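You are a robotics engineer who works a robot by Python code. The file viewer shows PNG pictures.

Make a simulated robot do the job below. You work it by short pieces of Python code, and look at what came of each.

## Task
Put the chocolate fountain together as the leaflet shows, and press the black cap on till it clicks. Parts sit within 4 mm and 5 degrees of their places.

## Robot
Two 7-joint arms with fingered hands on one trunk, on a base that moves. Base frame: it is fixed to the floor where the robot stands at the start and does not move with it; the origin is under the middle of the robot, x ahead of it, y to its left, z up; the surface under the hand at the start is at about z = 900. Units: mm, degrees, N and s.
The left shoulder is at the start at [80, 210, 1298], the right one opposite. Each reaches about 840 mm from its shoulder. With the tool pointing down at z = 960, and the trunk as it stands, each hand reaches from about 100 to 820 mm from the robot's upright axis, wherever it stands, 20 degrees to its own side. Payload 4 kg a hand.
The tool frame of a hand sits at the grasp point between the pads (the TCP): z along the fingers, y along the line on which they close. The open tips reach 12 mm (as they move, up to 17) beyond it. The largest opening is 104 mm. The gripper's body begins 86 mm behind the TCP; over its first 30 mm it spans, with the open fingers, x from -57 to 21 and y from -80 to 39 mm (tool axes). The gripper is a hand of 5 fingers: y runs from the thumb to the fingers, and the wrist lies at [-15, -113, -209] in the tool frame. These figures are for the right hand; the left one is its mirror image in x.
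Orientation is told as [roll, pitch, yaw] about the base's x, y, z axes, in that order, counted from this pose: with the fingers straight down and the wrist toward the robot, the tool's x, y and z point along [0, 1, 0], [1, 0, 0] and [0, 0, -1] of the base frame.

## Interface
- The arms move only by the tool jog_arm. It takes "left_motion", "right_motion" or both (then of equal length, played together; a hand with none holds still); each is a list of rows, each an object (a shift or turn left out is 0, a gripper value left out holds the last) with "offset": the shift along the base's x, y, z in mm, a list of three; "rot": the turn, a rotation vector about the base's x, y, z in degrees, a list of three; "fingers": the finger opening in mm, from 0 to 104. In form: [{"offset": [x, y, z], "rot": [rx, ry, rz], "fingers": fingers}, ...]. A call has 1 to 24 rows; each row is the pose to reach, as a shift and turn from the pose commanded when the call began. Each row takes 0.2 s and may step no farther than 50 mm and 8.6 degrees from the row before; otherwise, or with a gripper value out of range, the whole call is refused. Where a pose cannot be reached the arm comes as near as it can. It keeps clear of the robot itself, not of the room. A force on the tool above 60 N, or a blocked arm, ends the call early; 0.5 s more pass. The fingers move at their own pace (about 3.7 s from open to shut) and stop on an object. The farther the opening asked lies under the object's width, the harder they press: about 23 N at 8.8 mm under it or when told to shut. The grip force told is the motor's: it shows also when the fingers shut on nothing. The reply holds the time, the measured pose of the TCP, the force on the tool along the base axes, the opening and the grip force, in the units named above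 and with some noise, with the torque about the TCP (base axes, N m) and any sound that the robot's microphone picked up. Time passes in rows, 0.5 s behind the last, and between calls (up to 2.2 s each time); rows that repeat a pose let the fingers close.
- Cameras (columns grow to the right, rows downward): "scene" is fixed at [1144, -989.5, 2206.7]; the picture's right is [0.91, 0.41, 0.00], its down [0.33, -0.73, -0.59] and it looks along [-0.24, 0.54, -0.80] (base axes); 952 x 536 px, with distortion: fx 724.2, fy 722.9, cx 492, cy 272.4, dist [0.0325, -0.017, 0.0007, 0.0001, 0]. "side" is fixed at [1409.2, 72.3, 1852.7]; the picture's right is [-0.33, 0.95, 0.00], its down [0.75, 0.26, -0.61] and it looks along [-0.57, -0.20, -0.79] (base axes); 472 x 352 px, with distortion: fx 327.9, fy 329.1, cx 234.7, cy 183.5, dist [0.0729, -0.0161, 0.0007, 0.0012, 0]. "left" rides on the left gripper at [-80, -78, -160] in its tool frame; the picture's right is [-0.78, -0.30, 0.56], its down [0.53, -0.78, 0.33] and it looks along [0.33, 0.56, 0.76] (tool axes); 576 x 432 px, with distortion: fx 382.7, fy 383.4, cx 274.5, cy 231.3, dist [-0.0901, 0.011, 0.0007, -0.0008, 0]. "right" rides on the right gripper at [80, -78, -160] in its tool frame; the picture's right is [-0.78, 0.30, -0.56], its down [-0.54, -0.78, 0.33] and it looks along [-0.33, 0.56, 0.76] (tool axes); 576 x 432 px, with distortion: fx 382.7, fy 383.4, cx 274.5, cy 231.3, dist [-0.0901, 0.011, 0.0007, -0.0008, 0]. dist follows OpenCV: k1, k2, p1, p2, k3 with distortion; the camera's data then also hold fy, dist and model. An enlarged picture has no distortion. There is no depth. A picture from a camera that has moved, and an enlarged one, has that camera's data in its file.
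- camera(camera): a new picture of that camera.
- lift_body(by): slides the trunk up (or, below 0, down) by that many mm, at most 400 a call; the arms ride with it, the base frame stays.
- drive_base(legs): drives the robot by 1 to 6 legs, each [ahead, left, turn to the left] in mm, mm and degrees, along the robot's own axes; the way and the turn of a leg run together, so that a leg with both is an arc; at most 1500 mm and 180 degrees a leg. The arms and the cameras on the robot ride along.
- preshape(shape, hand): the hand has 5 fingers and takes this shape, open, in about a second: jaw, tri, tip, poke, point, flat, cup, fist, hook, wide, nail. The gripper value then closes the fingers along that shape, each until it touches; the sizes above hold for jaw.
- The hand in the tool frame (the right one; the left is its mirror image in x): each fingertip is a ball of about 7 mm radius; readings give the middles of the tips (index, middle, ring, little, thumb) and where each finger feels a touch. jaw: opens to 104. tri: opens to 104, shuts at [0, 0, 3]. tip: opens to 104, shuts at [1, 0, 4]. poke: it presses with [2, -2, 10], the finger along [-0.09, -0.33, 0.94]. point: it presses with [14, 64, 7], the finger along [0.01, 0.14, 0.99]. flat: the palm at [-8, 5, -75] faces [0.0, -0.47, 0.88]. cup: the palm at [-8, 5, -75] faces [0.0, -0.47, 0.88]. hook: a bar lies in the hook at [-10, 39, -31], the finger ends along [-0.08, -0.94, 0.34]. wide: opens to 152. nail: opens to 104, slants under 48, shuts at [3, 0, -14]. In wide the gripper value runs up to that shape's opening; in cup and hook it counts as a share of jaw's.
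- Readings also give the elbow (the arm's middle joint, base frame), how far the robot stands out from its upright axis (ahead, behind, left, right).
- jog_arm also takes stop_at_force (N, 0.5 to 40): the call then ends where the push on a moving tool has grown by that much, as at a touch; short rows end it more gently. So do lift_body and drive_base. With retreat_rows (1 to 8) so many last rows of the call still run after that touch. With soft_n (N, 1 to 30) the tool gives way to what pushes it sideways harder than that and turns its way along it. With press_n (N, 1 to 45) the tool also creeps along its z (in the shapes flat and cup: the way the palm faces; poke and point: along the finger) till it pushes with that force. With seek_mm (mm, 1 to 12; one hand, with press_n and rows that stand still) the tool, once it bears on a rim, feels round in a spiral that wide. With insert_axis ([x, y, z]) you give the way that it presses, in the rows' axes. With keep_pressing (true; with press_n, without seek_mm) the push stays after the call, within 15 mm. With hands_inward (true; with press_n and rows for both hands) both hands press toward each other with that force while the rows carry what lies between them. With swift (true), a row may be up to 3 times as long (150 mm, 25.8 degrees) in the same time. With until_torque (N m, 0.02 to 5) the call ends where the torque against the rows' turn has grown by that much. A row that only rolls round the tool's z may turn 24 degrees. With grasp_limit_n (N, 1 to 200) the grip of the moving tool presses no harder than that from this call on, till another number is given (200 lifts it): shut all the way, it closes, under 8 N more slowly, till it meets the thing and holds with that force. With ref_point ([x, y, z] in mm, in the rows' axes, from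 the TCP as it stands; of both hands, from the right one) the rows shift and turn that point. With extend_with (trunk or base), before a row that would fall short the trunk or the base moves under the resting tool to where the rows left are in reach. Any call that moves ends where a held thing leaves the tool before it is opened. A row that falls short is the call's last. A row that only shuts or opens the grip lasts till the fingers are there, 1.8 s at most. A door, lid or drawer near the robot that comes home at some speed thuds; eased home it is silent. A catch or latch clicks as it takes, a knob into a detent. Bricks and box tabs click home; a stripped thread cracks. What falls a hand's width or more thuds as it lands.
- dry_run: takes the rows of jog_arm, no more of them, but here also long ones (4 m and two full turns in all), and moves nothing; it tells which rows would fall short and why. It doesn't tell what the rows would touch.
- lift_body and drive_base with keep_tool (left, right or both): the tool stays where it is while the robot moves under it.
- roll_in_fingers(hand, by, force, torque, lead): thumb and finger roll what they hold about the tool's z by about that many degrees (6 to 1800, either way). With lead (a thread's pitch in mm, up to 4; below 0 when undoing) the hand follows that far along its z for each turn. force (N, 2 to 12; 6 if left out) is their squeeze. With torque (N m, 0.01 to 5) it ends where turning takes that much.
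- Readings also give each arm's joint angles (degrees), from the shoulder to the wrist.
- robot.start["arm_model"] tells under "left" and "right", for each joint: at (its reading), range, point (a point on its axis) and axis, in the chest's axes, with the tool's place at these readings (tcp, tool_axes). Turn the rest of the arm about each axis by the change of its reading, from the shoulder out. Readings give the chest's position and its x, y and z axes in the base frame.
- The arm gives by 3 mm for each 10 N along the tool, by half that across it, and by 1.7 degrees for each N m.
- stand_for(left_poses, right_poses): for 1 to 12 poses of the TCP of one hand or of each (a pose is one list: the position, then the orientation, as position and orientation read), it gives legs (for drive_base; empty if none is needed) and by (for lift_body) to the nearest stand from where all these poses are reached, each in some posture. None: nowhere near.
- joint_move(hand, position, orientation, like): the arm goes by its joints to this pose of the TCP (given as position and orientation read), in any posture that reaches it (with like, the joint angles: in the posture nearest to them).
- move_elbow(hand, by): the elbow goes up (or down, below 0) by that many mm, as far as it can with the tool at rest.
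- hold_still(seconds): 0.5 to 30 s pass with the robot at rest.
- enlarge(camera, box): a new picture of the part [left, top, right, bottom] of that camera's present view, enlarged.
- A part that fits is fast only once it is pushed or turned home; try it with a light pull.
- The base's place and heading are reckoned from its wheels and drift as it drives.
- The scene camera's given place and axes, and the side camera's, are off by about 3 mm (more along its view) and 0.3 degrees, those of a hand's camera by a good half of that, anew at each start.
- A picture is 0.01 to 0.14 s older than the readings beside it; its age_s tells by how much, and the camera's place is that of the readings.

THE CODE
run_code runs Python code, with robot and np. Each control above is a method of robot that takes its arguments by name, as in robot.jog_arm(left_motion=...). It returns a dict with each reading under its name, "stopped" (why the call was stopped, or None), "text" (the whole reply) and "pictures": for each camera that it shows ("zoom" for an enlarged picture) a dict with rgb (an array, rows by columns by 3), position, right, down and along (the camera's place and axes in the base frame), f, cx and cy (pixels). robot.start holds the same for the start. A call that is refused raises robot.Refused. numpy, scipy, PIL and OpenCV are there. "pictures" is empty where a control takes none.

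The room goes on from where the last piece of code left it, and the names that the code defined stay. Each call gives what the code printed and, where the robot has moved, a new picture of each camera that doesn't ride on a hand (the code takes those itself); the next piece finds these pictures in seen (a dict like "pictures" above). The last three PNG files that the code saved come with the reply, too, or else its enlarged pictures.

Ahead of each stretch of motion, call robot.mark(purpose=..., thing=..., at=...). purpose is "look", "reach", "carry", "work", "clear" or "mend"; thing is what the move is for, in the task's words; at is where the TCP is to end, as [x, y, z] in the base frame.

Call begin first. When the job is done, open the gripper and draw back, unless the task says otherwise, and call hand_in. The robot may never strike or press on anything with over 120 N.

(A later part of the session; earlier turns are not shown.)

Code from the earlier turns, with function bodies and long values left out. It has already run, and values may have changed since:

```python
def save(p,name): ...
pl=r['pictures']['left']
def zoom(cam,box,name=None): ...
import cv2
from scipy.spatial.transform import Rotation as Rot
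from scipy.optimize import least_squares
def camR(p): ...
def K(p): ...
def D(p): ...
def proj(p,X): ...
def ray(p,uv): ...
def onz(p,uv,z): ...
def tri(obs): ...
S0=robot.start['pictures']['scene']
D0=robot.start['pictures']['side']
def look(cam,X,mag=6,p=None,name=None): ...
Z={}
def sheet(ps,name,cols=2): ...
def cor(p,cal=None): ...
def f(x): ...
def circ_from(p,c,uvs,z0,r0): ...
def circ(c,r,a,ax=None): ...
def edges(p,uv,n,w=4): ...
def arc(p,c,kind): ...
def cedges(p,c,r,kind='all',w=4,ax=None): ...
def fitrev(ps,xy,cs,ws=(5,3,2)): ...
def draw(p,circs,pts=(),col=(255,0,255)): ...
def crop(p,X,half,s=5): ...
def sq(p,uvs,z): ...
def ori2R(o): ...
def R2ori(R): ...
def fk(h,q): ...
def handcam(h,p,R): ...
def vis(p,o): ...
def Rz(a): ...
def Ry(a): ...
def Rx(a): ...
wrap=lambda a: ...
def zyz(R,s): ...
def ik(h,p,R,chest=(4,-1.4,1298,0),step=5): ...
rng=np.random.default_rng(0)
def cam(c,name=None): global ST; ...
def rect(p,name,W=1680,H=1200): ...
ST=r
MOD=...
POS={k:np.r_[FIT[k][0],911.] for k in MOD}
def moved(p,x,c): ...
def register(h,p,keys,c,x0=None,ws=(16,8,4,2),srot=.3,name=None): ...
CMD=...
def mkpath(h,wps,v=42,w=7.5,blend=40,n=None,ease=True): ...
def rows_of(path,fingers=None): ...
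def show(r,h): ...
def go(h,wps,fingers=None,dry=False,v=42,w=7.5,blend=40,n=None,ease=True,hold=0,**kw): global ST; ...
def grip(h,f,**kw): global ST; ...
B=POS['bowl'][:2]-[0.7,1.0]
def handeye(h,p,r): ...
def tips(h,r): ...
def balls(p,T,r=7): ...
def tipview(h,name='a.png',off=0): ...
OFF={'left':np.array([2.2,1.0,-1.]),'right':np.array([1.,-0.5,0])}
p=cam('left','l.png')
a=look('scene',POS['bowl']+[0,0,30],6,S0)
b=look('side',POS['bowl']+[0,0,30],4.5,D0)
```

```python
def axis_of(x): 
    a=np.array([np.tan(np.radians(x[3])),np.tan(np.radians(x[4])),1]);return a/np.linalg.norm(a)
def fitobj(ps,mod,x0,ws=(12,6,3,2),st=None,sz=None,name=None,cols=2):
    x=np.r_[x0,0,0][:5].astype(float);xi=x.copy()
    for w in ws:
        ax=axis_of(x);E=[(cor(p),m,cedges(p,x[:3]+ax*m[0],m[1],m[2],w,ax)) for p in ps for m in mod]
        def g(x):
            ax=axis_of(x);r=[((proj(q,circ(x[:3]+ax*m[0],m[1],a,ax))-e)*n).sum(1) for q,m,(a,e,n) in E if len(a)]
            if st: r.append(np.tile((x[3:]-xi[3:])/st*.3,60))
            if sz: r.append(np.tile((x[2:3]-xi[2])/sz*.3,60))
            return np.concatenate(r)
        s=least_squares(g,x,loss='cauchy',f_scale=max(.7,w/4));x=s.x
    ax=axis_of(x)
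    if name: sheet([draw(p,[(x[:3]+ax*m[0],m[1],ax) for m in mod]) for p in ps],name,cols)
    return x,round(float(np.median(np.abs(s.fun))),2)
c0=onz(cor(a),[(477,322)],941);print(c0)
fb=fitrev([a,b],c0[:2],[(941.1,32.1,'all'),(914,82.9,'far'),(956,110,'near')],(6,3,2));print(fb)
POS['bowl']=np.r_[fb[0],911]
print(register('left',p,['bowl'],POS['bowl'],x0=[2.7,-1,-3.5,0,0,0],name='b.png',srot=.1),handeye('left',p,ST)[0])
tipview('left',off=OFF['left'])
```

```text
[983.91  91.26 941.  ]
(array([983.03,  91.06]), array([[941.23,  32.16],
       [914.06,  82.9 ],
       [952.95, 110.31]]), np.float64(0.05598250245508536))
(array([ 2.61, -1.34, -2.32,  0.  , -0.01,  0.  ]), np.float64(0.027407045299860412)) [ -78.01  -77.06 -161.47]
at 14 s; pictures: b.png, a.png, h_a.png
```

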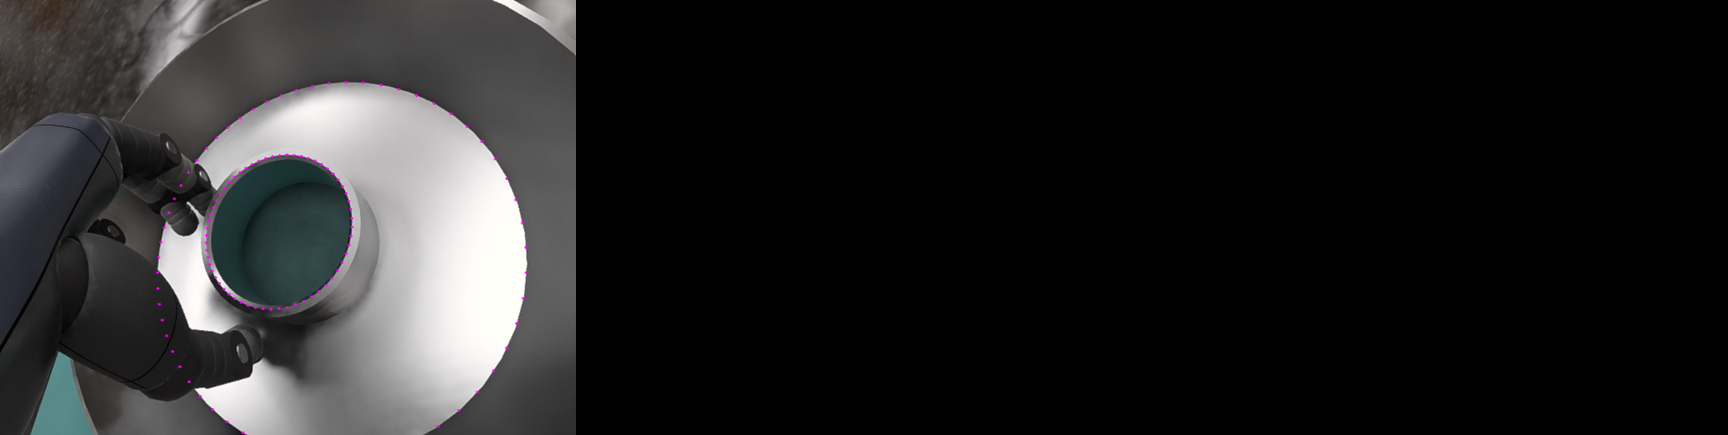

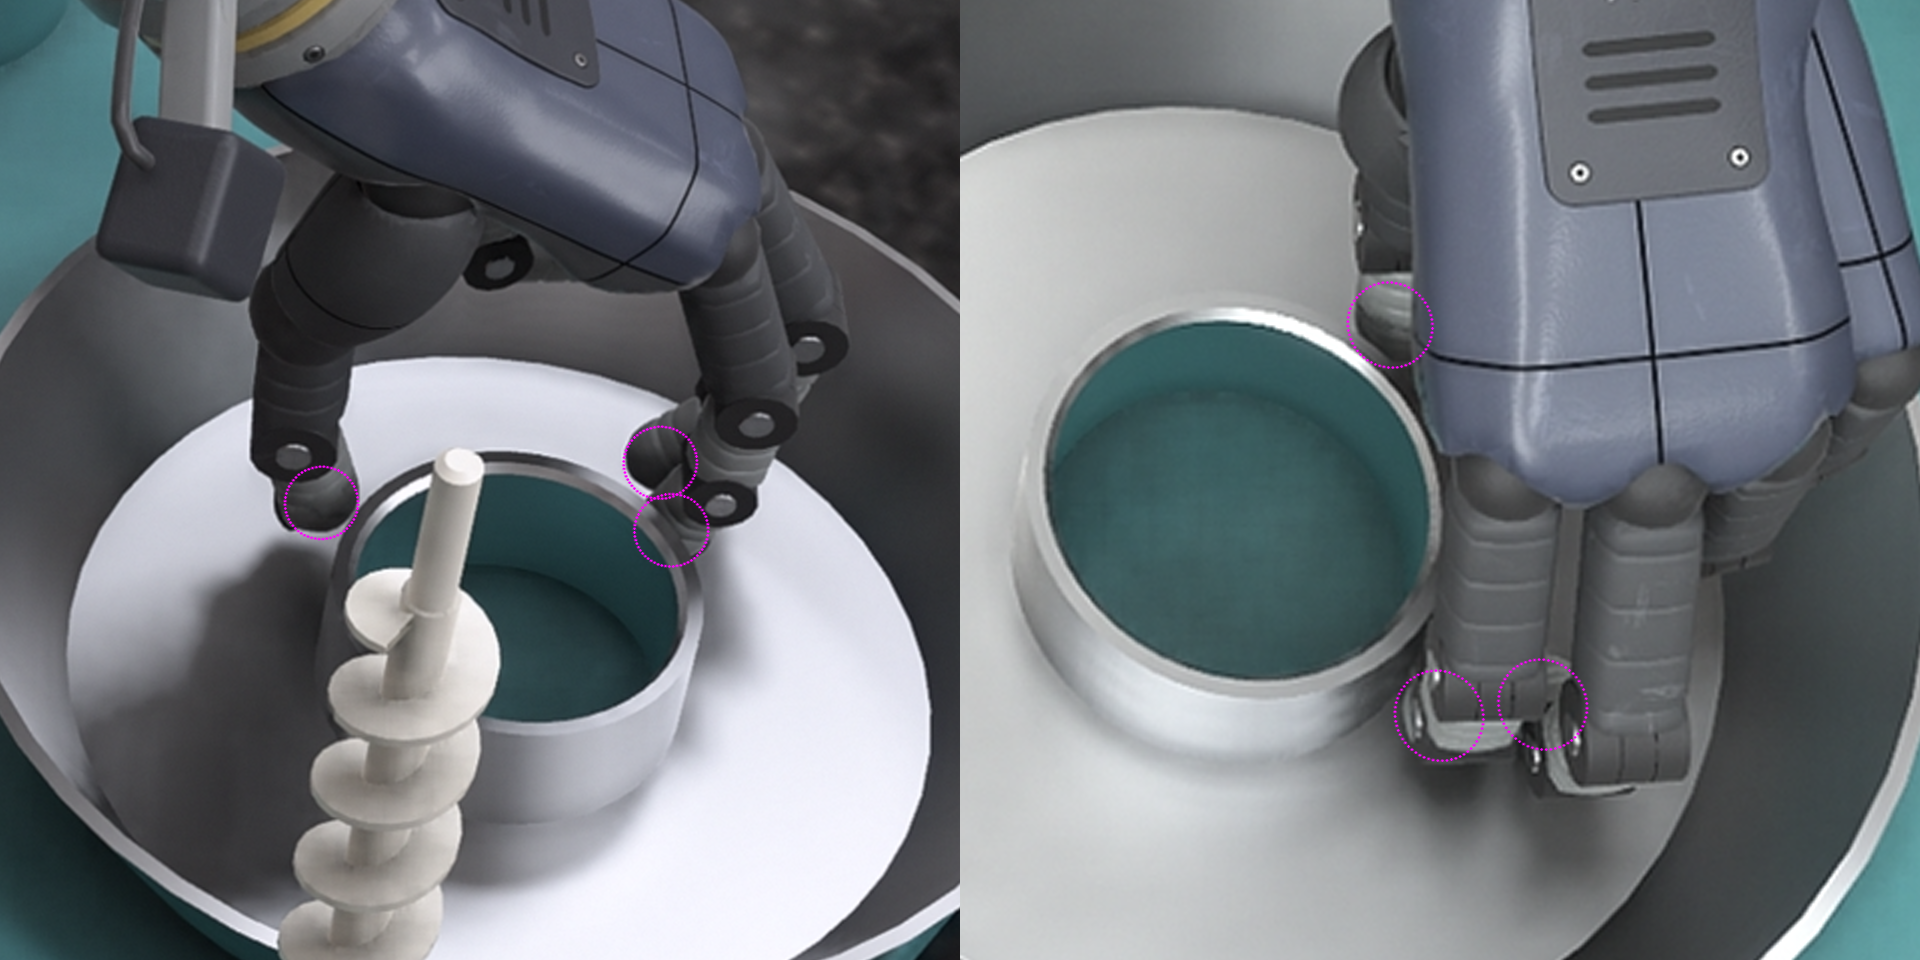

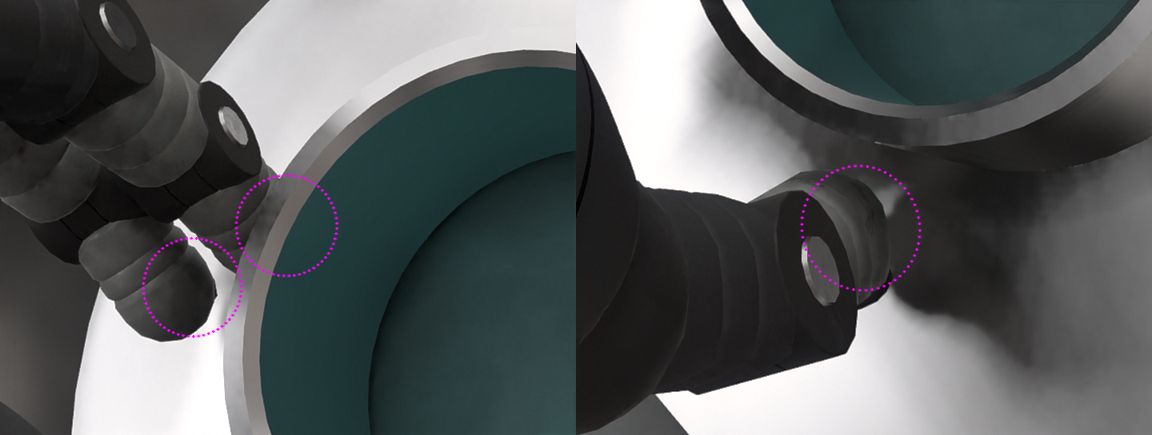

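```python
Rb=ori2R([0,0,10]);G=np.r_[POS['bowl'][:2],934]-Rb@[6,0,0]-OFF['left']+[0.7,-0.4,0]
robot.mark(purpose='mend',thing='bowl',at=G.tolist())
grip('left',80)
go('left',[(CMD['left'][0]+[2,-3,24],None),(G+[0,0,34],(0,0,10))],v=25,blend=15)
r=robot.preshape(shape='jaw',hand='left');print(r['left_fingertips'])
go('left',[(G,None)],fingers=88,v=18)
grip('left',55,grasp_limit_n=4)
p=cam('left','l.png')
MOD['bowl']=[(30.1,32.1,'all'),(3,82.9,'far'),(42,110.3,'near')]
def both(c,m1=6,m2=6): return [look('scene',c,m1,S0),look('side',c,m2,D0)]
print(fitobj(both(POS['bowl']+[0,0,30],6,4.5),MOD['bowl'],POS['bowl'],ws=(5,3,2),name='a.png'))
```

```text
stopped: None | t 14.3
{'position': [966.0, 122.0, 931.7], 'orientation': [0.0, -0.2, 25.2], 'wrist_force': [0.0, -0.1, 0.9], 'mean force': [-0.18, 0.05, -0.01], 'torque': [0.01, -0.02, 0.02], 'finger_gap': 80.6, 'grip_force': 0.1, 'fingertips': [[-8.8, 46.6, 3.4], [7.8, 46.5, 4.2], [24.9, -6.5, -55.1], [36.5, -8.2, -61.7], [-0.5, -48.2, 2.8]], 'joint angles': [-26.2, 42.7, 46.2, 41.2, -59.1, -48.1, 50.8], 'elbow': [562.6, 137.0, 1198.1]} chest [297.5, 91.1, 1427.6]
  * left joints allow a turn about the tool's z of: [100.0, -30.0]
stopped: None | t 15.6
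{'position': [981.7, 84.8, 968.4], 'orientation': [-0.1, -0.3, 10.2], 'wrist_force': [0.3, 0.5, 0.1], 'torque': [0.02, -0.02, -0.03], 'finger_gap': 80.6, 'grip_force': 0.0, 'fingertips': [[-8.8, 46.6, 3.4], [7.8, 46.5, 4.2], [24.9, -6.5, -55.1], [36.5, -8.2, -61.7], [-0.5, -48.2, 2.8]], 'joint angles': [-27.6, 45.8, 47.7, 44.7, -49.4, -46.7, 28.7], 'elbow': [566.7, 128.5, 1209.7]} chest [297.5, 90.9, 1427.3]
  * left joints allow a turn about the tool's z of: [80.0, -40.0]
read-cmd [-0.87  1.05 -0.6 ]
[[-6.4, 58.0, 2.8], [10.7, 57.9, 3.1], [27.3, 52.7, 1.8], [43.7, 49.0, -14.3], [0.3, -58.5, 2.5]]
stopped: None | t 17.6
{'position': [980.8, 86.0, 933.8], 'orientation': [0.0, -0.2, 10.2], 'wrist_force': [-0.5, -0.4, -0.1], 'torque': [0.05, -0.02, 0.01], 'finger_gap': 85.8, 'grip_force': 0.1, 'fingertips': [[-6.5, 50.6, 4.0], [11.8, 51.2, 2.5], [26.3, 51.9, 0.5], [43.2, 51.1, -16.1], [0.6, -51.5, 3.3]], 'joint angles': [-24.5, 45.4, 46.0, 36.7, -52.9, -41.3, 34.6], 'elbow': [572.9, 136.6, 1206.5]} chest [297.6, 91.0, 1427.3]
  * left joints allow a turn about the tool's z of: [70.0, -30.0]
read-cmd [-1.77  2.25 -1.2 ]
stopped: None | t 18.7
{'position': [980.6, 86.0, 933.7], 'orientation': [0.0, -0.2, 10.2], 'wrist_force': [0.5, 0.6, -0.5], 'mean force': [-0.01, 0.16, -0.04], 'torque': [0.01, -0.03, 0.02], 'finger_gap': 63.6, 'grip_force': 3.8, 'fingertips': [[-6.0, 39.3, 3.6], [11.1, 40.6, 4.3], [26.4, 33.5, 0.3], [43.1, 35.9, -11.8], [0.6, -39.5, 2.8]], 'touch': [[-5.6, 33.3, 4.4], [9.4, 33.5, 3.6], None, None, [-0.4, -33.5, 3.9]], 'joint angles': [-24.5, 45.4, 46.0, 36.7, -52.9, -41.3, 34.6], 'elbow': [574.4, 138.5, 1204.0]} chest [297.5, 91.0, 1427.3]
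  * left joints allow a turn about the tool's z of: [70.0, -30.0]
(array([981.97,  90.99, 911.14,   0.01,  -0.01]), 0.22)
at 19 s; pictures: scene, side, l.png, a.png
```

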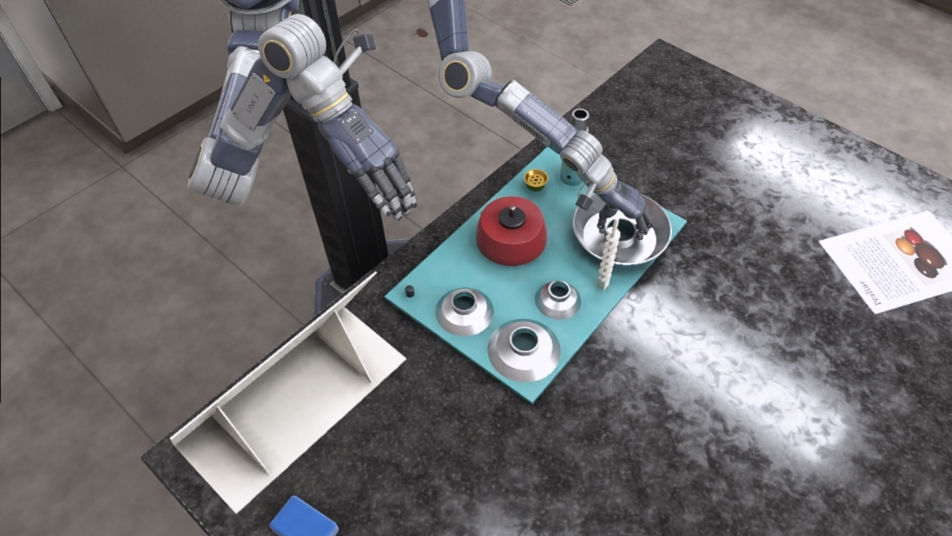

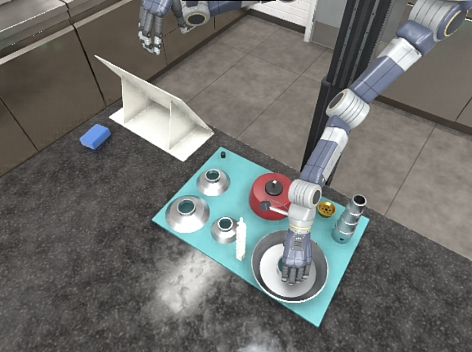

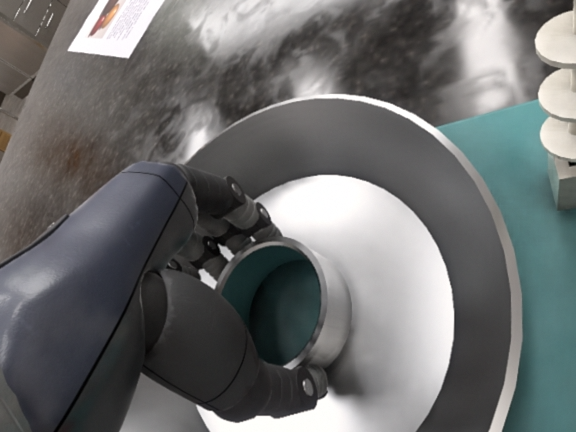

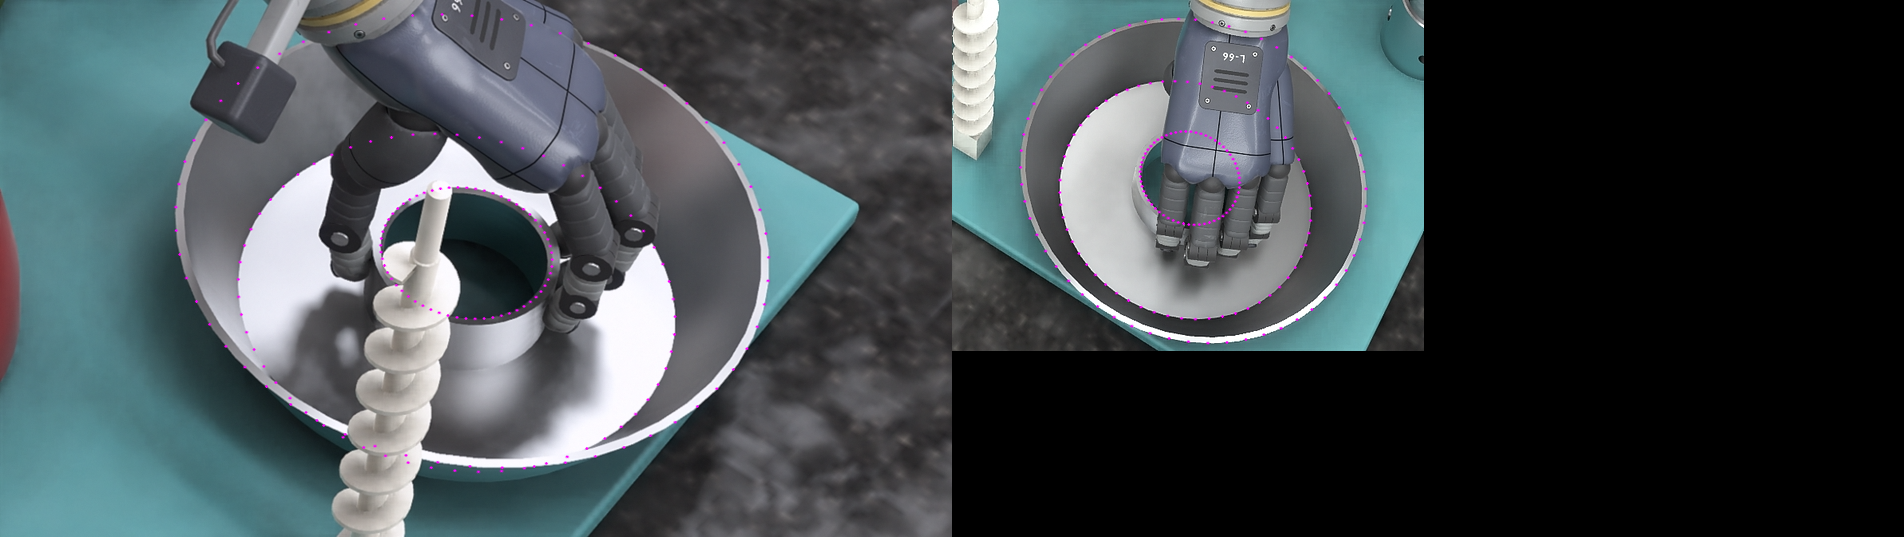

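```python
grip('left',55,grasp_limit_n=9)
xb,_=fitobj(both(POS['bowl']+[0,0,30],6,4.5),MOD['bowl'],POS['bowl'],ws=(10,5,3,2),name='a.png');print(xb,_)
```

```text
stopped: None | t 19.4
{'position': [980.4, 85.9, 933.8], 'orientation': [0.0, -0.2, 10.1], 'wrist_force': [-1.3, -0.3, -0.2], 'mean force': [-0.28, -0.25, -0.06], 'torque': [0.03, -0.01, -0.04], 'finger_gap': 62.0, 'grip_force': 9.4, 'fingertips': [[-5.8, 37.9, 3.9], [11.1, 40.6, 4.3], [26.4, 33.5, 0.3], [43.4, 34.9, -11.8], [0.0, -38.4, 2.5]], 'touch': [[-4.8, 34.0, 4.1], [11.1, 33.6, 4.3], [23.8, 28.9, 0.4], None, [0.0, -33.1, 2.9]], 'joint angles': [-24.5, 45.4, 46.0, 36.8, -52.9, -41.3, 34.5], 'elbow': [574.4, 138.5, 1204.0]} chest [297.4, 91.0, 1427.3]
  * left joints allow a turn about the tool's z of: [70.0, -30.0]
[981.96  91.01 911.08   0.02   0.  ] 0.23
at 19 s; pictures: scene, side, a.png
```

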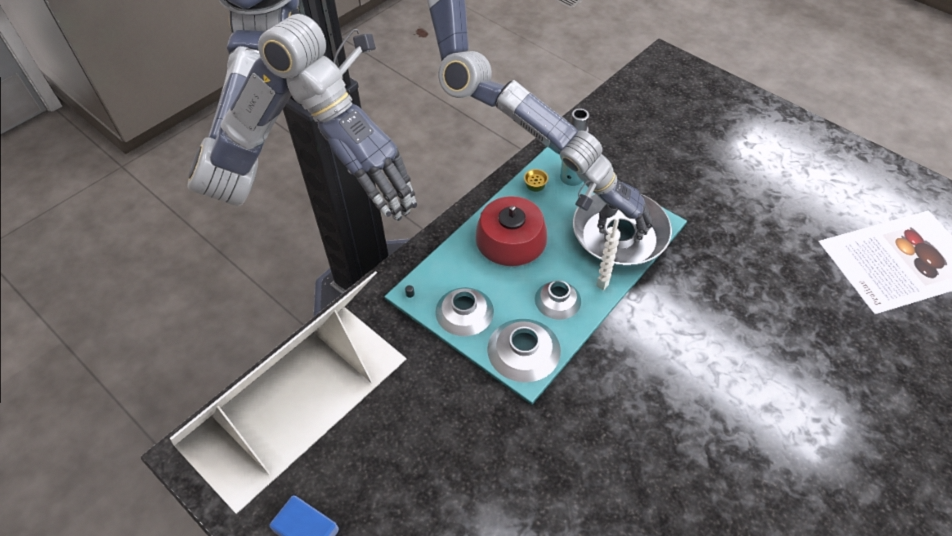

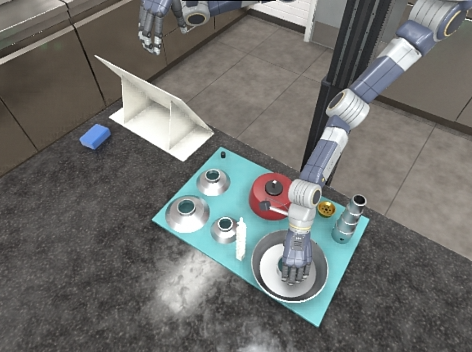

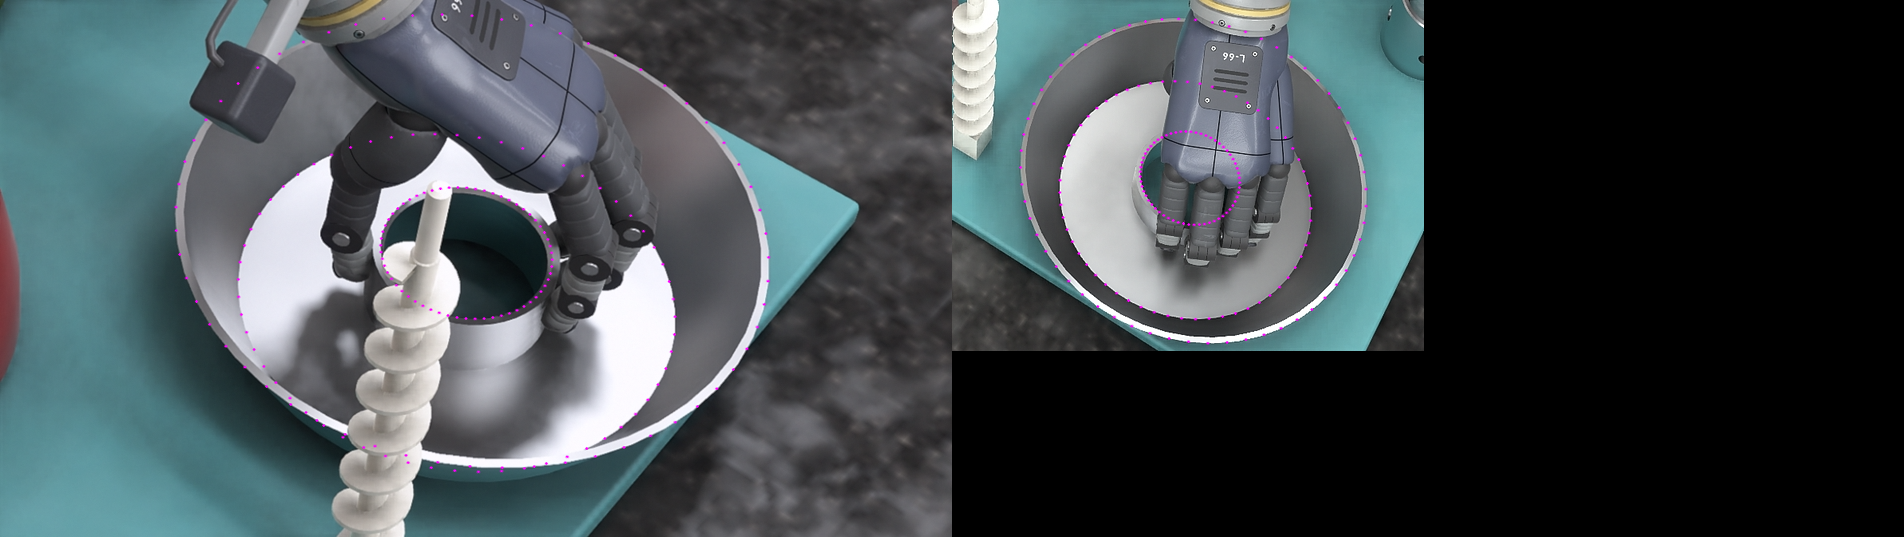

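```python
F=POS['base'][:2]
robot.mark(purpose='carry',thing='bowl',at=[F[0]-3,F[1]-4,1004])
go('left',[(CMD['left'][0]+[0,0,10],None),(CMD['left'][0]+[-4,4,28],None)],v=10,blend=5,hold=2)
xb,_=fitobj(both(POS['bowl']+[0,0,55],6,4.5),MOD['bowl'],xb+[-4,4,27,0,0],ws=(10,5,3,2),name='a.png');print(xb,_,xb[:3]-ST['left_position'])
```

```text
stopped: None | t 20.8
{'position': [977.6, 88.8, 961.5], 'orientation': [0.0, 0.0, 10.3], 'wrist_force': [0.0, -0.2, -2.8], 'mean force': [-0.51, -0.39, -3.17], 'torque': [0.01, -0.01, -0.01], 'finger_gap': 62.1, 'grip_force': 8.9, 'fingertips': [[-5.8, 37.9, 3.9], [11.1, 40.6, 4.3], [26.4, 33.5, 0.3], [43.4, 34.9, -11.8], [-1.0, -39.1, 2.7]], 'touch': [[-5.4, 33.6, 4.4], [11.6, 34.1, 4.5], [24.6, 27.7, 0.0], None, [-0.2, -34.0, 3.1]], 'joint angles': [-27.6, 44.7, 47.0, 45.1, -48.5, -46.5, 28.8], 'elbow': [567.0, 130.3, 1204.3]} chest [299.5, 90.6, 1428.2]
  * left joints allow a turn about the tool's z of: [80.0, -40.0]
read-cmd [-0.97  1.05 -1.5 ]
[979.88  94.   940.04   0.07   1.13] 0.23 [  2.28   5.2  -21.46]
at 21 s; pictures: scene, side, a.png
```

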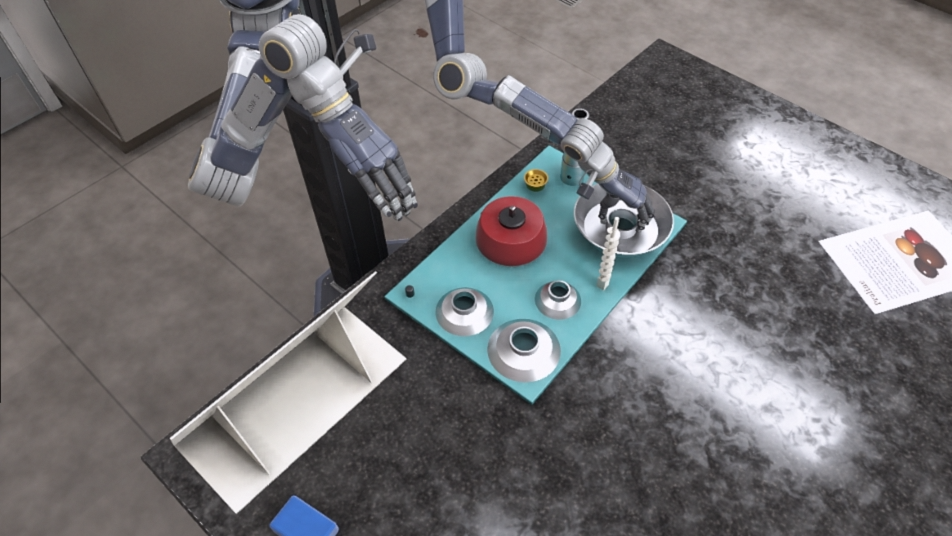

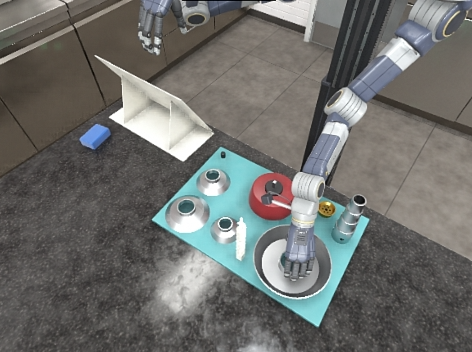

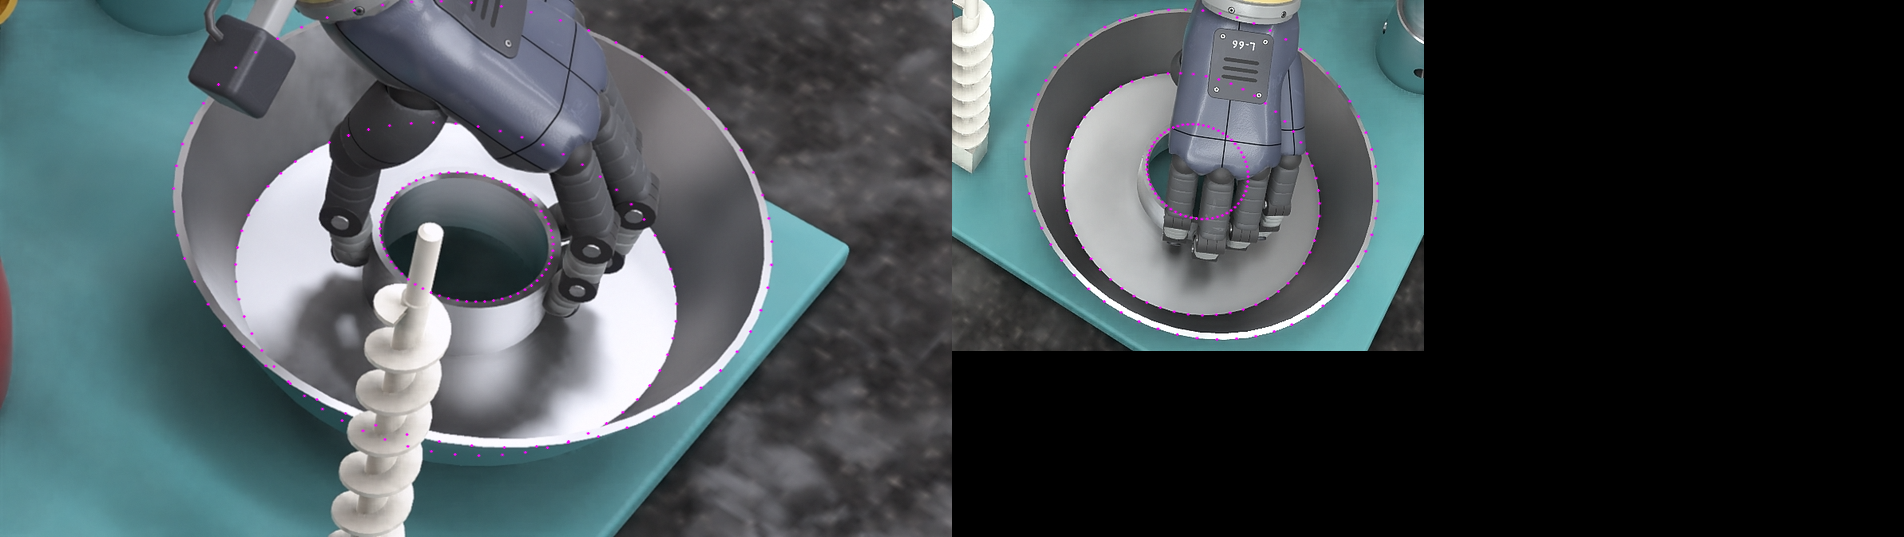

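```python
rel=Rz(-25)@(xb[:3]-ST['left_position']-OFF['left'])+OFF['left']
H=np.r_[F,1003]-rel
wp=[((945,102,1066),(0,0,10)),(H+[0,0,42],(0,0,-15)),(H,None)]
go('left',wp,v=26,blend=30,dry=True)
go('left',wp,v=26,blend=30)
xb,_=fitobj(both(np.r_[F,1030],5.5,4),MOD['bowl'],np.r_[F,1003,0,1],ws=(14,7,3,2),name='a.png');print(xb,_,xb[:3]-ST['left_position'],xb[:2]-F)
p=cam('left','l.png')
```

```text
16 every row is in reach
left fingertips at the last pose, as now bent (base frame): [[788.0, -36.0, 1021.0], [794.0, -20.0, 1021.0], [792.0, -3.0, 1025.0], [797.0, 13.0, 1037.0], [714.0, -11.0, 1022.0]]
stopped: None | t 24.4
{'position': [752.9, -20.3, 1026.4], 'orientation': [-0.1, -0.1, -15.1], 'wrist_force': [-0.2, 0.0, -3.6], 'torque': [-0.03, 0.01, 0.02], 'finger_gap': 64.3, 'grip_force': 8.7, 'fingertips': [[-5.8, 37.9, 3.9], [11.4, 39.0, 4.1], [26.2, 33.2, 0.2], [43.4, 34.9, -11.8], [-1.0, -39.1, 2.7]], 'touch': [[-4.8, 33.3, 5.2], [9.9, 33.8, 3.9], [24.5, 27.8, 0.7], None, [0.5, -34.2, 3.1]], 'joint angles': [-71.2, 17.7, 46.0, 93.2, -27.4, -70.8, 23.2], 'elbow': [412.5, 197.5, 1139.4]} chest [297.3, 90.2, 1427.0]
  * left joints allow a turn about the tool's z of: [200.0, -150.0]
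read-cmd [-0.68  1.18  1.94]
[ 756.8   -15.66 1002.7    -1.38    1.3 ] 0.6 [  3.9    4.64 -23.7 ] [-0.82  1.05]
at 24 s; pictures: scene, side, a.png, l.png
```

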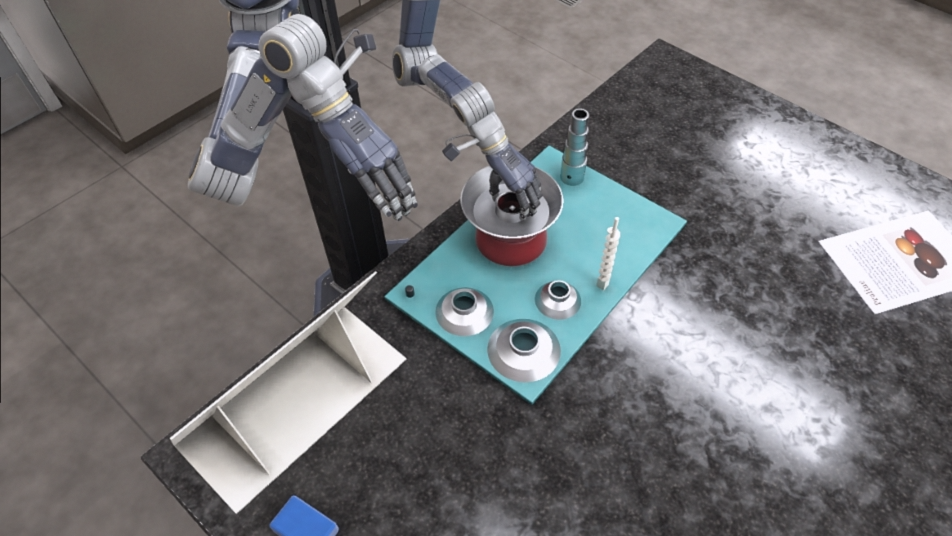

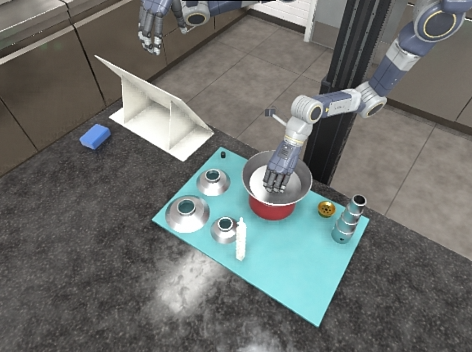

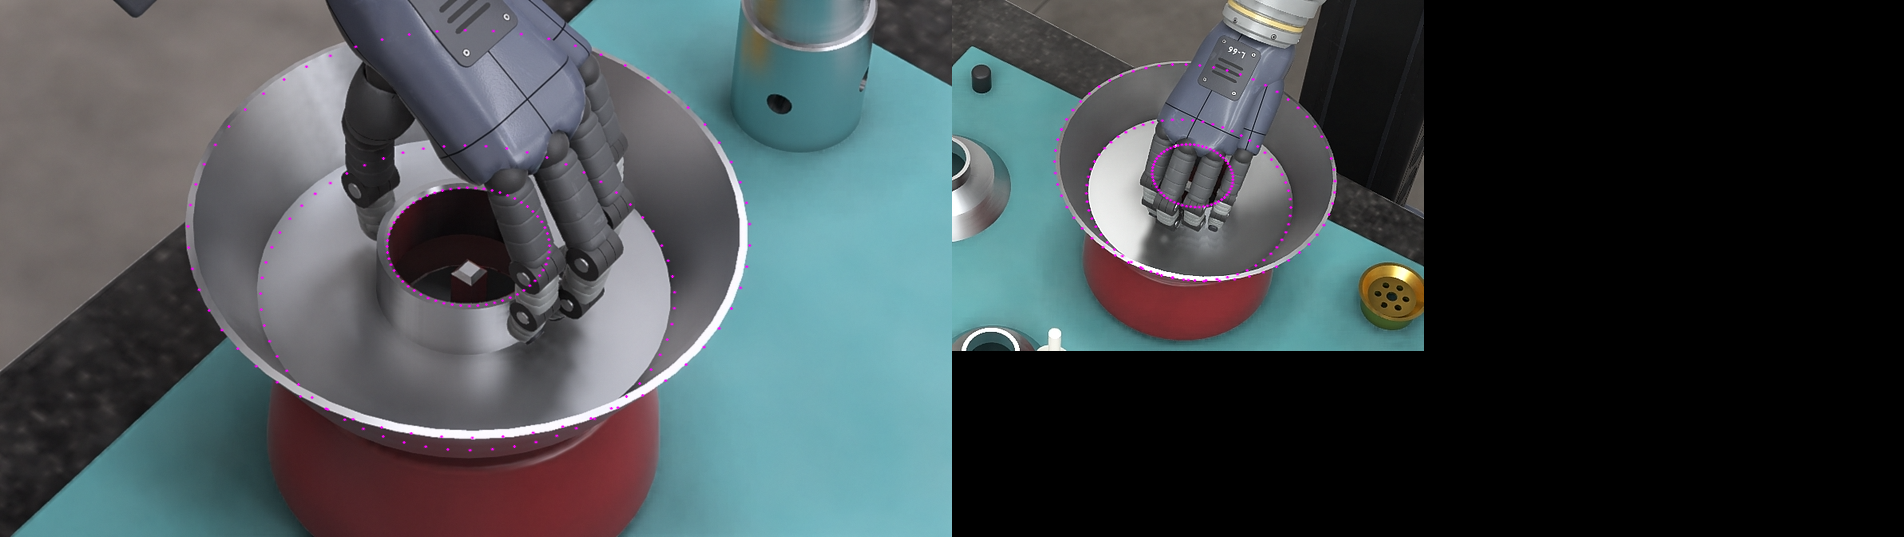

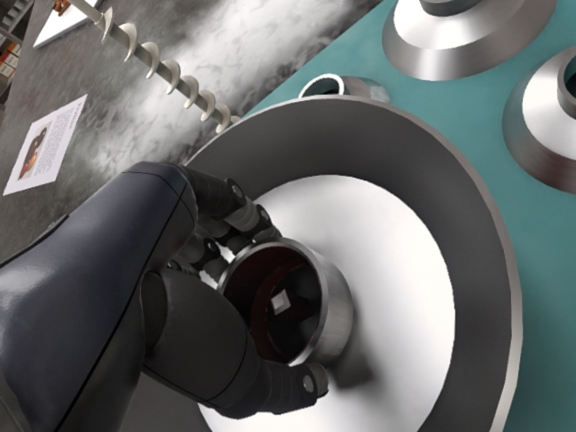

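```python
def score(ps,mod,x):
    ax=axis_of(x);t=0
    for p in ps:
        for m in mod:
            a,e,n=cedges(p,x[:3]+ax*m[0],m[1],m[2],2.5,ax)
            if len(a): t+=np.exp(-((proj(cor(p),circ(x[:3]+ax*m[0],m[1],a,ax))-e)**2).sum(1)/.6).sum()
    return t
def fitm(ps,mod,x0,N=14,sp=1.5,sa=1,name=None,ws=(6,3,2),cols=2,**kw):
    x0=np.r_[x0,0,0][:5];res=[]
    for i in range(N):
        d=(i>0)*rng.normal(size=5)*[sp,sp,0 if kw.get('sz') else sp,sa,sa]
        x,m=fitobj(ps,mod,x0+d,ws=ws,**kw);res.append((score(ps,mod,x),x,m))
    res.sort(key=lambda t:-t[0]);print('fit',res[0][1],res[0][2],'scores',[int(t[0]) for t in res[:6]])
    x=res[0][1];ax=axis_of(x)
    if name: sheet([draw(p,[(x[:3]+ax*m[0],m[1],ax) for m in mod]) for p in ps],name,cols)
    return x
MOD['bowl']=[(30.1,32.1,'all'),(3,82.9,'far'),(42,110.3,'near'),(43.4,107.4,'all')]
xb=fitm(both(np.r_[F,1030],5.5,4),MOD['bowl'],np.r_[F,1004,0,0],name='a.png');print(xb[:2]-F)
```

```text
fit [ 754.65  -14.6  1003.22   -0.16    0.6 ] 0.21 scores [440, 436, 433, 284, 249, 241]
[-2.97  2.11]
at 24 s; pictures: a.png
```

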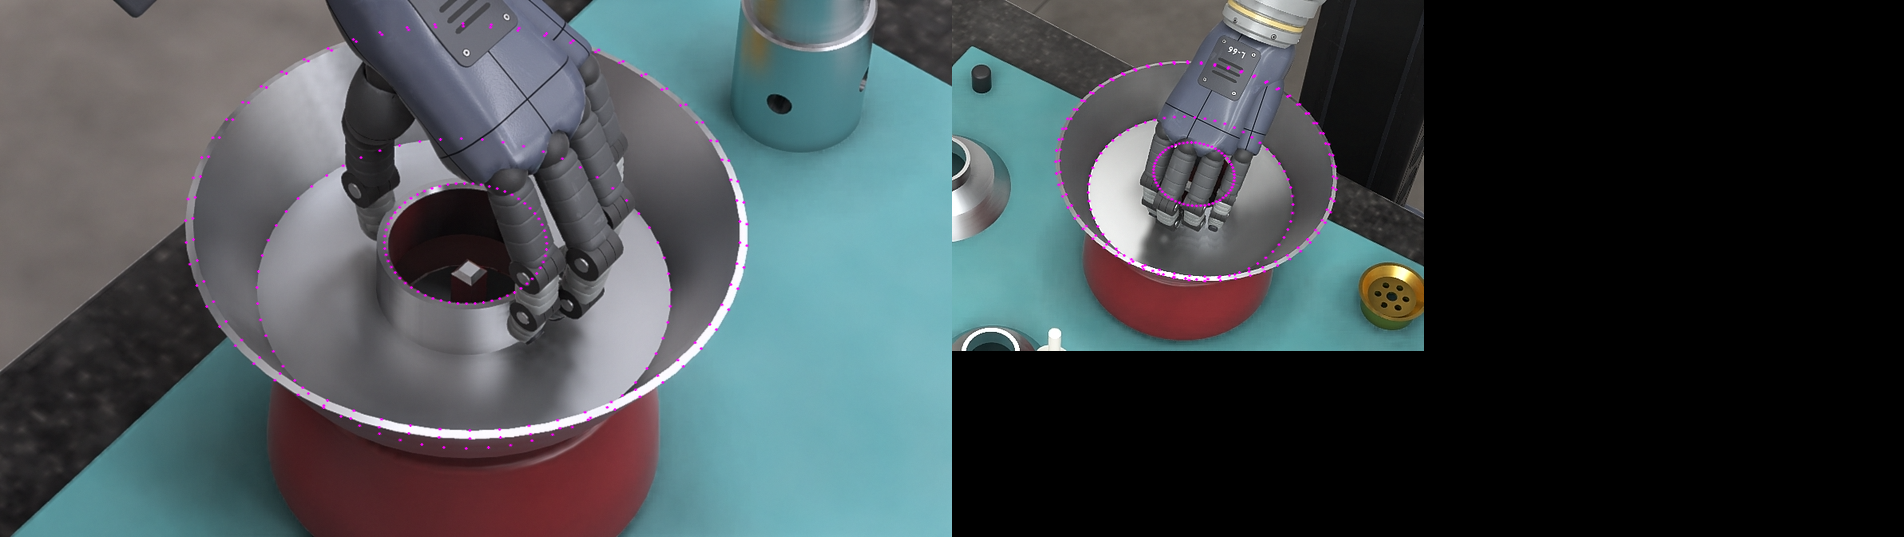

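```python
c=CMD['left'][0];d=np.r_[F-xb[:2],0]
robot.mark(purpose='carry',thing='bowl',at=(c+d+[0,0,-23]).tolist())
go('left',[(c+d+[0,0,-5],None),(c+d+[0,0,-23.5],None)],v=5,blend=1,stop_at_force=7)
xb=fitm(both(np.r_[F,1010],5.5,4),MOD['bowl'],np.r_[F,982,0,0],name='a.png');print(xb[:2]-F)
```

```text
stopped: None | t 25.9
{'position': [756.1, -22.3, 1002.9], 'orientation': [0.0, -0.3, -15.2], 'wrist_force': [2.0, 0.0, 1.5], 'torque': [0.01, 0.02, -0.03], 'finger_gap': 64.3, 'grip_force': 9.0, 'fingertips': [[-5.8, 37.9, 3.9], [11.4, 39.0, 4.1], [26.2, 33.2, 0.2], [43.4, 34.9, -11.8], [-1.0, -39.1, 2.7]], 'touch': [[-4.7, 33.3, 3.5], [10.4, 33.6, 4.4], [25.4, 28.1, -0.2], None, [1.0, -33.1, 3.7]], 'joint angles': [-72.2, 17.3, 47.9, 89.3, -27.7, -66.4, 24.5], 'elbow': [412.7, 196.0, 1139.0]} chest [297.7, 89.8, 1428.2]
  * left joints allow a turn about the tool's z of: [200.0, -140.0]
read-cmd [-0.44  1.29  1.94]
fit [758.02 -16.74 981.56  -0.03   0.07] 0.24 scores [427, 425, 425, 425, 424, 424]
[ 0.4  -0.03]
at 26 s; pictures: scene, side, a.png
```

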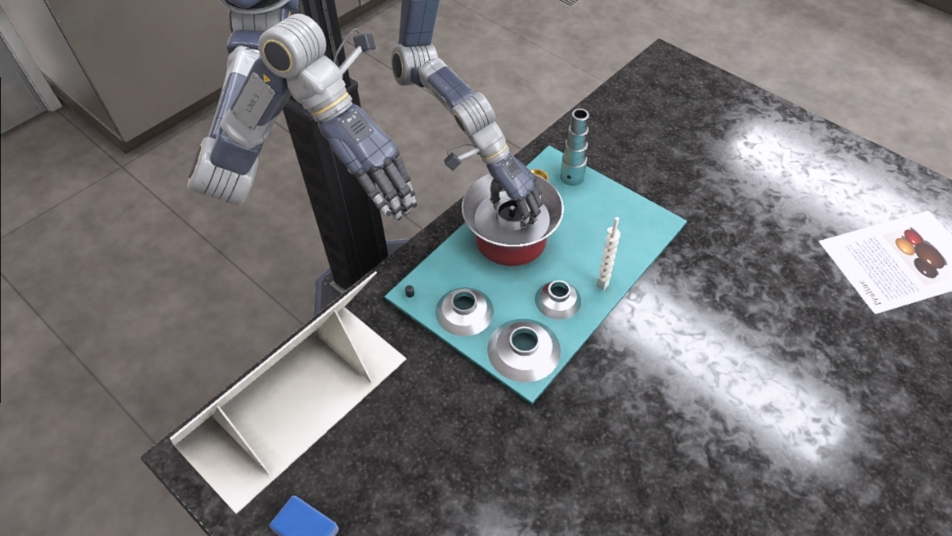

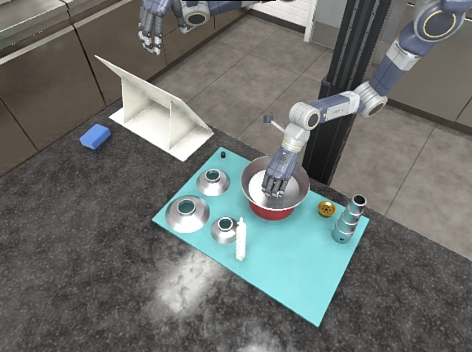

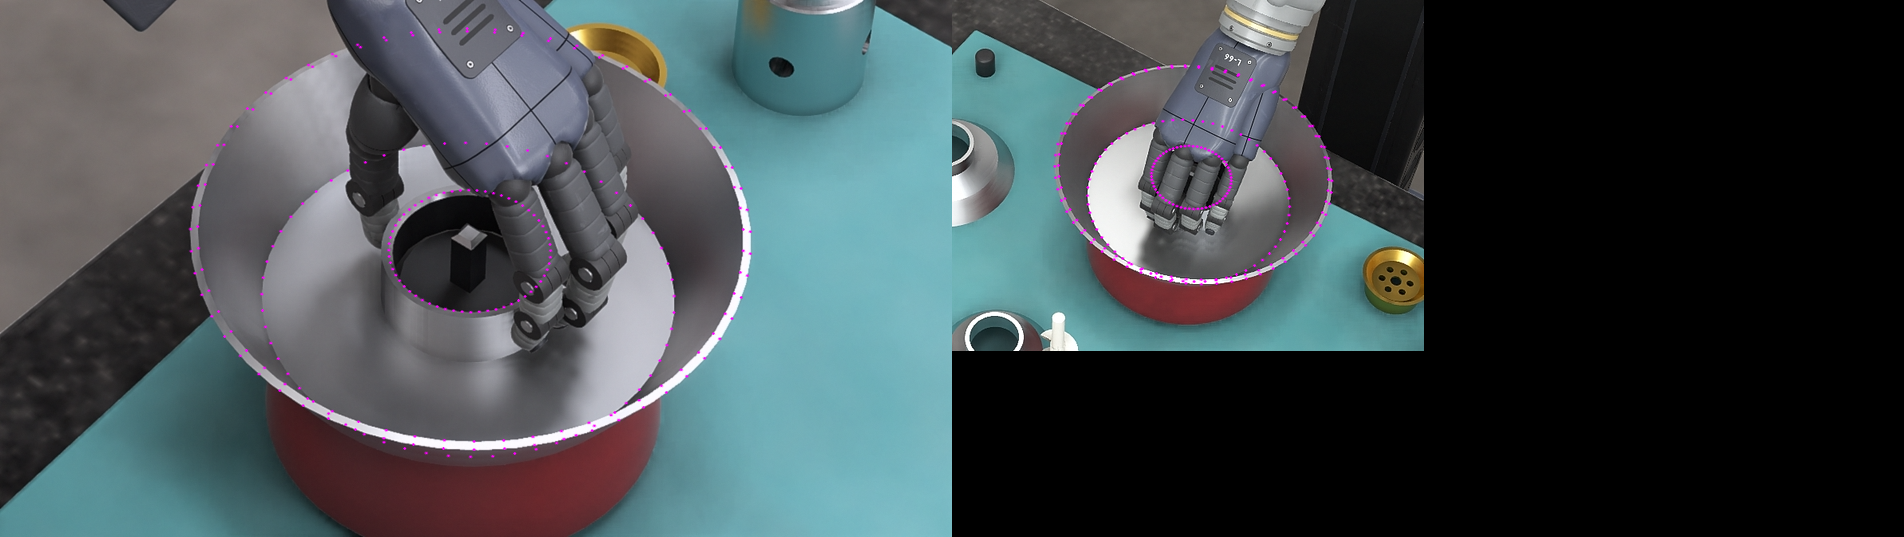

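```python
T0=POS['tower'][:2]
robot.mark(purpose='clear',thing='bowl',at=[T0[0],T0[1]-3,1165])
grip('left',86)
for y in(-15,-35):
    go('left',[(CMD['left'][0]+[0,0,110],None),((*T0,1170),(0,0,y)),((*T0,1097),None),((*T0,1300),None),((*F,1422),None)],n=24,dry=True)
A0=np.array([990.85,-54.3])
go('right',[((*A0,1200),(0,0,5)),((*A0,1088),None),((*A0,1215),None),((*F,1215),None),((*F,1170),None)],n=24,dry=True)
def helix(x,yaw,r=14,z0=30,pitch=22.7,t=np.arange(0,7,1/36)):
    a=2*np.pi*t+np.radians(yaw-90);P=np.c_[r*np.cos(a),r*np.sin(a),z0+pitch*t]
    return Rot.align_vectors([axis_of(x)],[[0,0,1]])[0].apply(P)+x[:3]
def dots(p,P,im=None,col=(255,0,255)):
    if im is None: im=np.ascontiguousarray(np.asarray(p['rgb']).astype(np.uint8)).copy()
    for u in proj(cor(p),P):
        if np.abs(u).max()<5000: cv2.circle(im,(int(round(u[0]*8)),int(round(u[1]*8))),6,col,-1,cv2.LINE_AA,3)
    return im
xa=np.r_[A0,911,0,0]
ps=[crop(Z['auger','scene'],(*A0,1025),240,2),crop(Z['auger','side'],(*A0,1025),160,3)]
sheet([dots(q,helix(xa,-14.5)) for q in ps],'a.png')
```

```text
stopped: None | t 28.1
{'position': [755.3, -21.1, 1003.8], 'orientation': [0.0, -0.2, -15.2], 'wrist_force': [0.0, 0.4, -0.1], 'mean force': [-0.33, -0.14, -0.42], 'torque': [0.04, -0.03, -0.01], 'finger_gap': 88.5, 'grip_force': 0.0, 'fingertips': [[-5.9, 50.1, 4.4], [11.6, 50.6, 4.4], [27.2, 50.3, -0.4], [43.1, 48.1, -14.9], [-0.2, -50.7, 2.8]], 'joint angles': [-72.0, 17.5, 47.9, 89.4, -27.7, -66.6, 24.2], 'elbow': [416.2, 196.1, 1141.1]} chest [297.9, 89.5, 1428.0]
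  * left joints allow a turn about the tool's z of: [200.0, -140.0]
24 every row is in reach
left fingertips at the last pose, as now bent (base frame): [[803.0, -34.0, 1418.0], [808.0, -17.0, 1418.0], [812.0, -1.0, 1422.0], [814.0, 14.0, 1437.0], [707.0, -2.0, 1419.0]]
24 every row is in reach
left fingertips at the last pose, as now bent (base frame): [[794.0, -49.0, 1418.0], [804.0, -35.0, 1418.0], [814.0, -21.0, 1422.0], [820.0, -7.0, 1437.0], [715.0, 14.0, 1419.0]]
24 right hand would fall short: row 23, 24 (row 23: the arm would meet the other arm; short by 4.0 mm and 0.0 degrees; the last pose is in reach with the trunk moved by -50.0 mm; with extend_with the robot looks for a place from which the rows are in reach)
right fingertips at the last pose, as now bent (base frame): [[814.0, -4.0, 1168.0], [816.0, -21.0, 1167.0], [818.0, -38.0, 1171.0], [817.0, -53.0, 1190.0], [698.0, -20.0, 1169.0]]
at 28 s; pictures: scene, side, a.png
```

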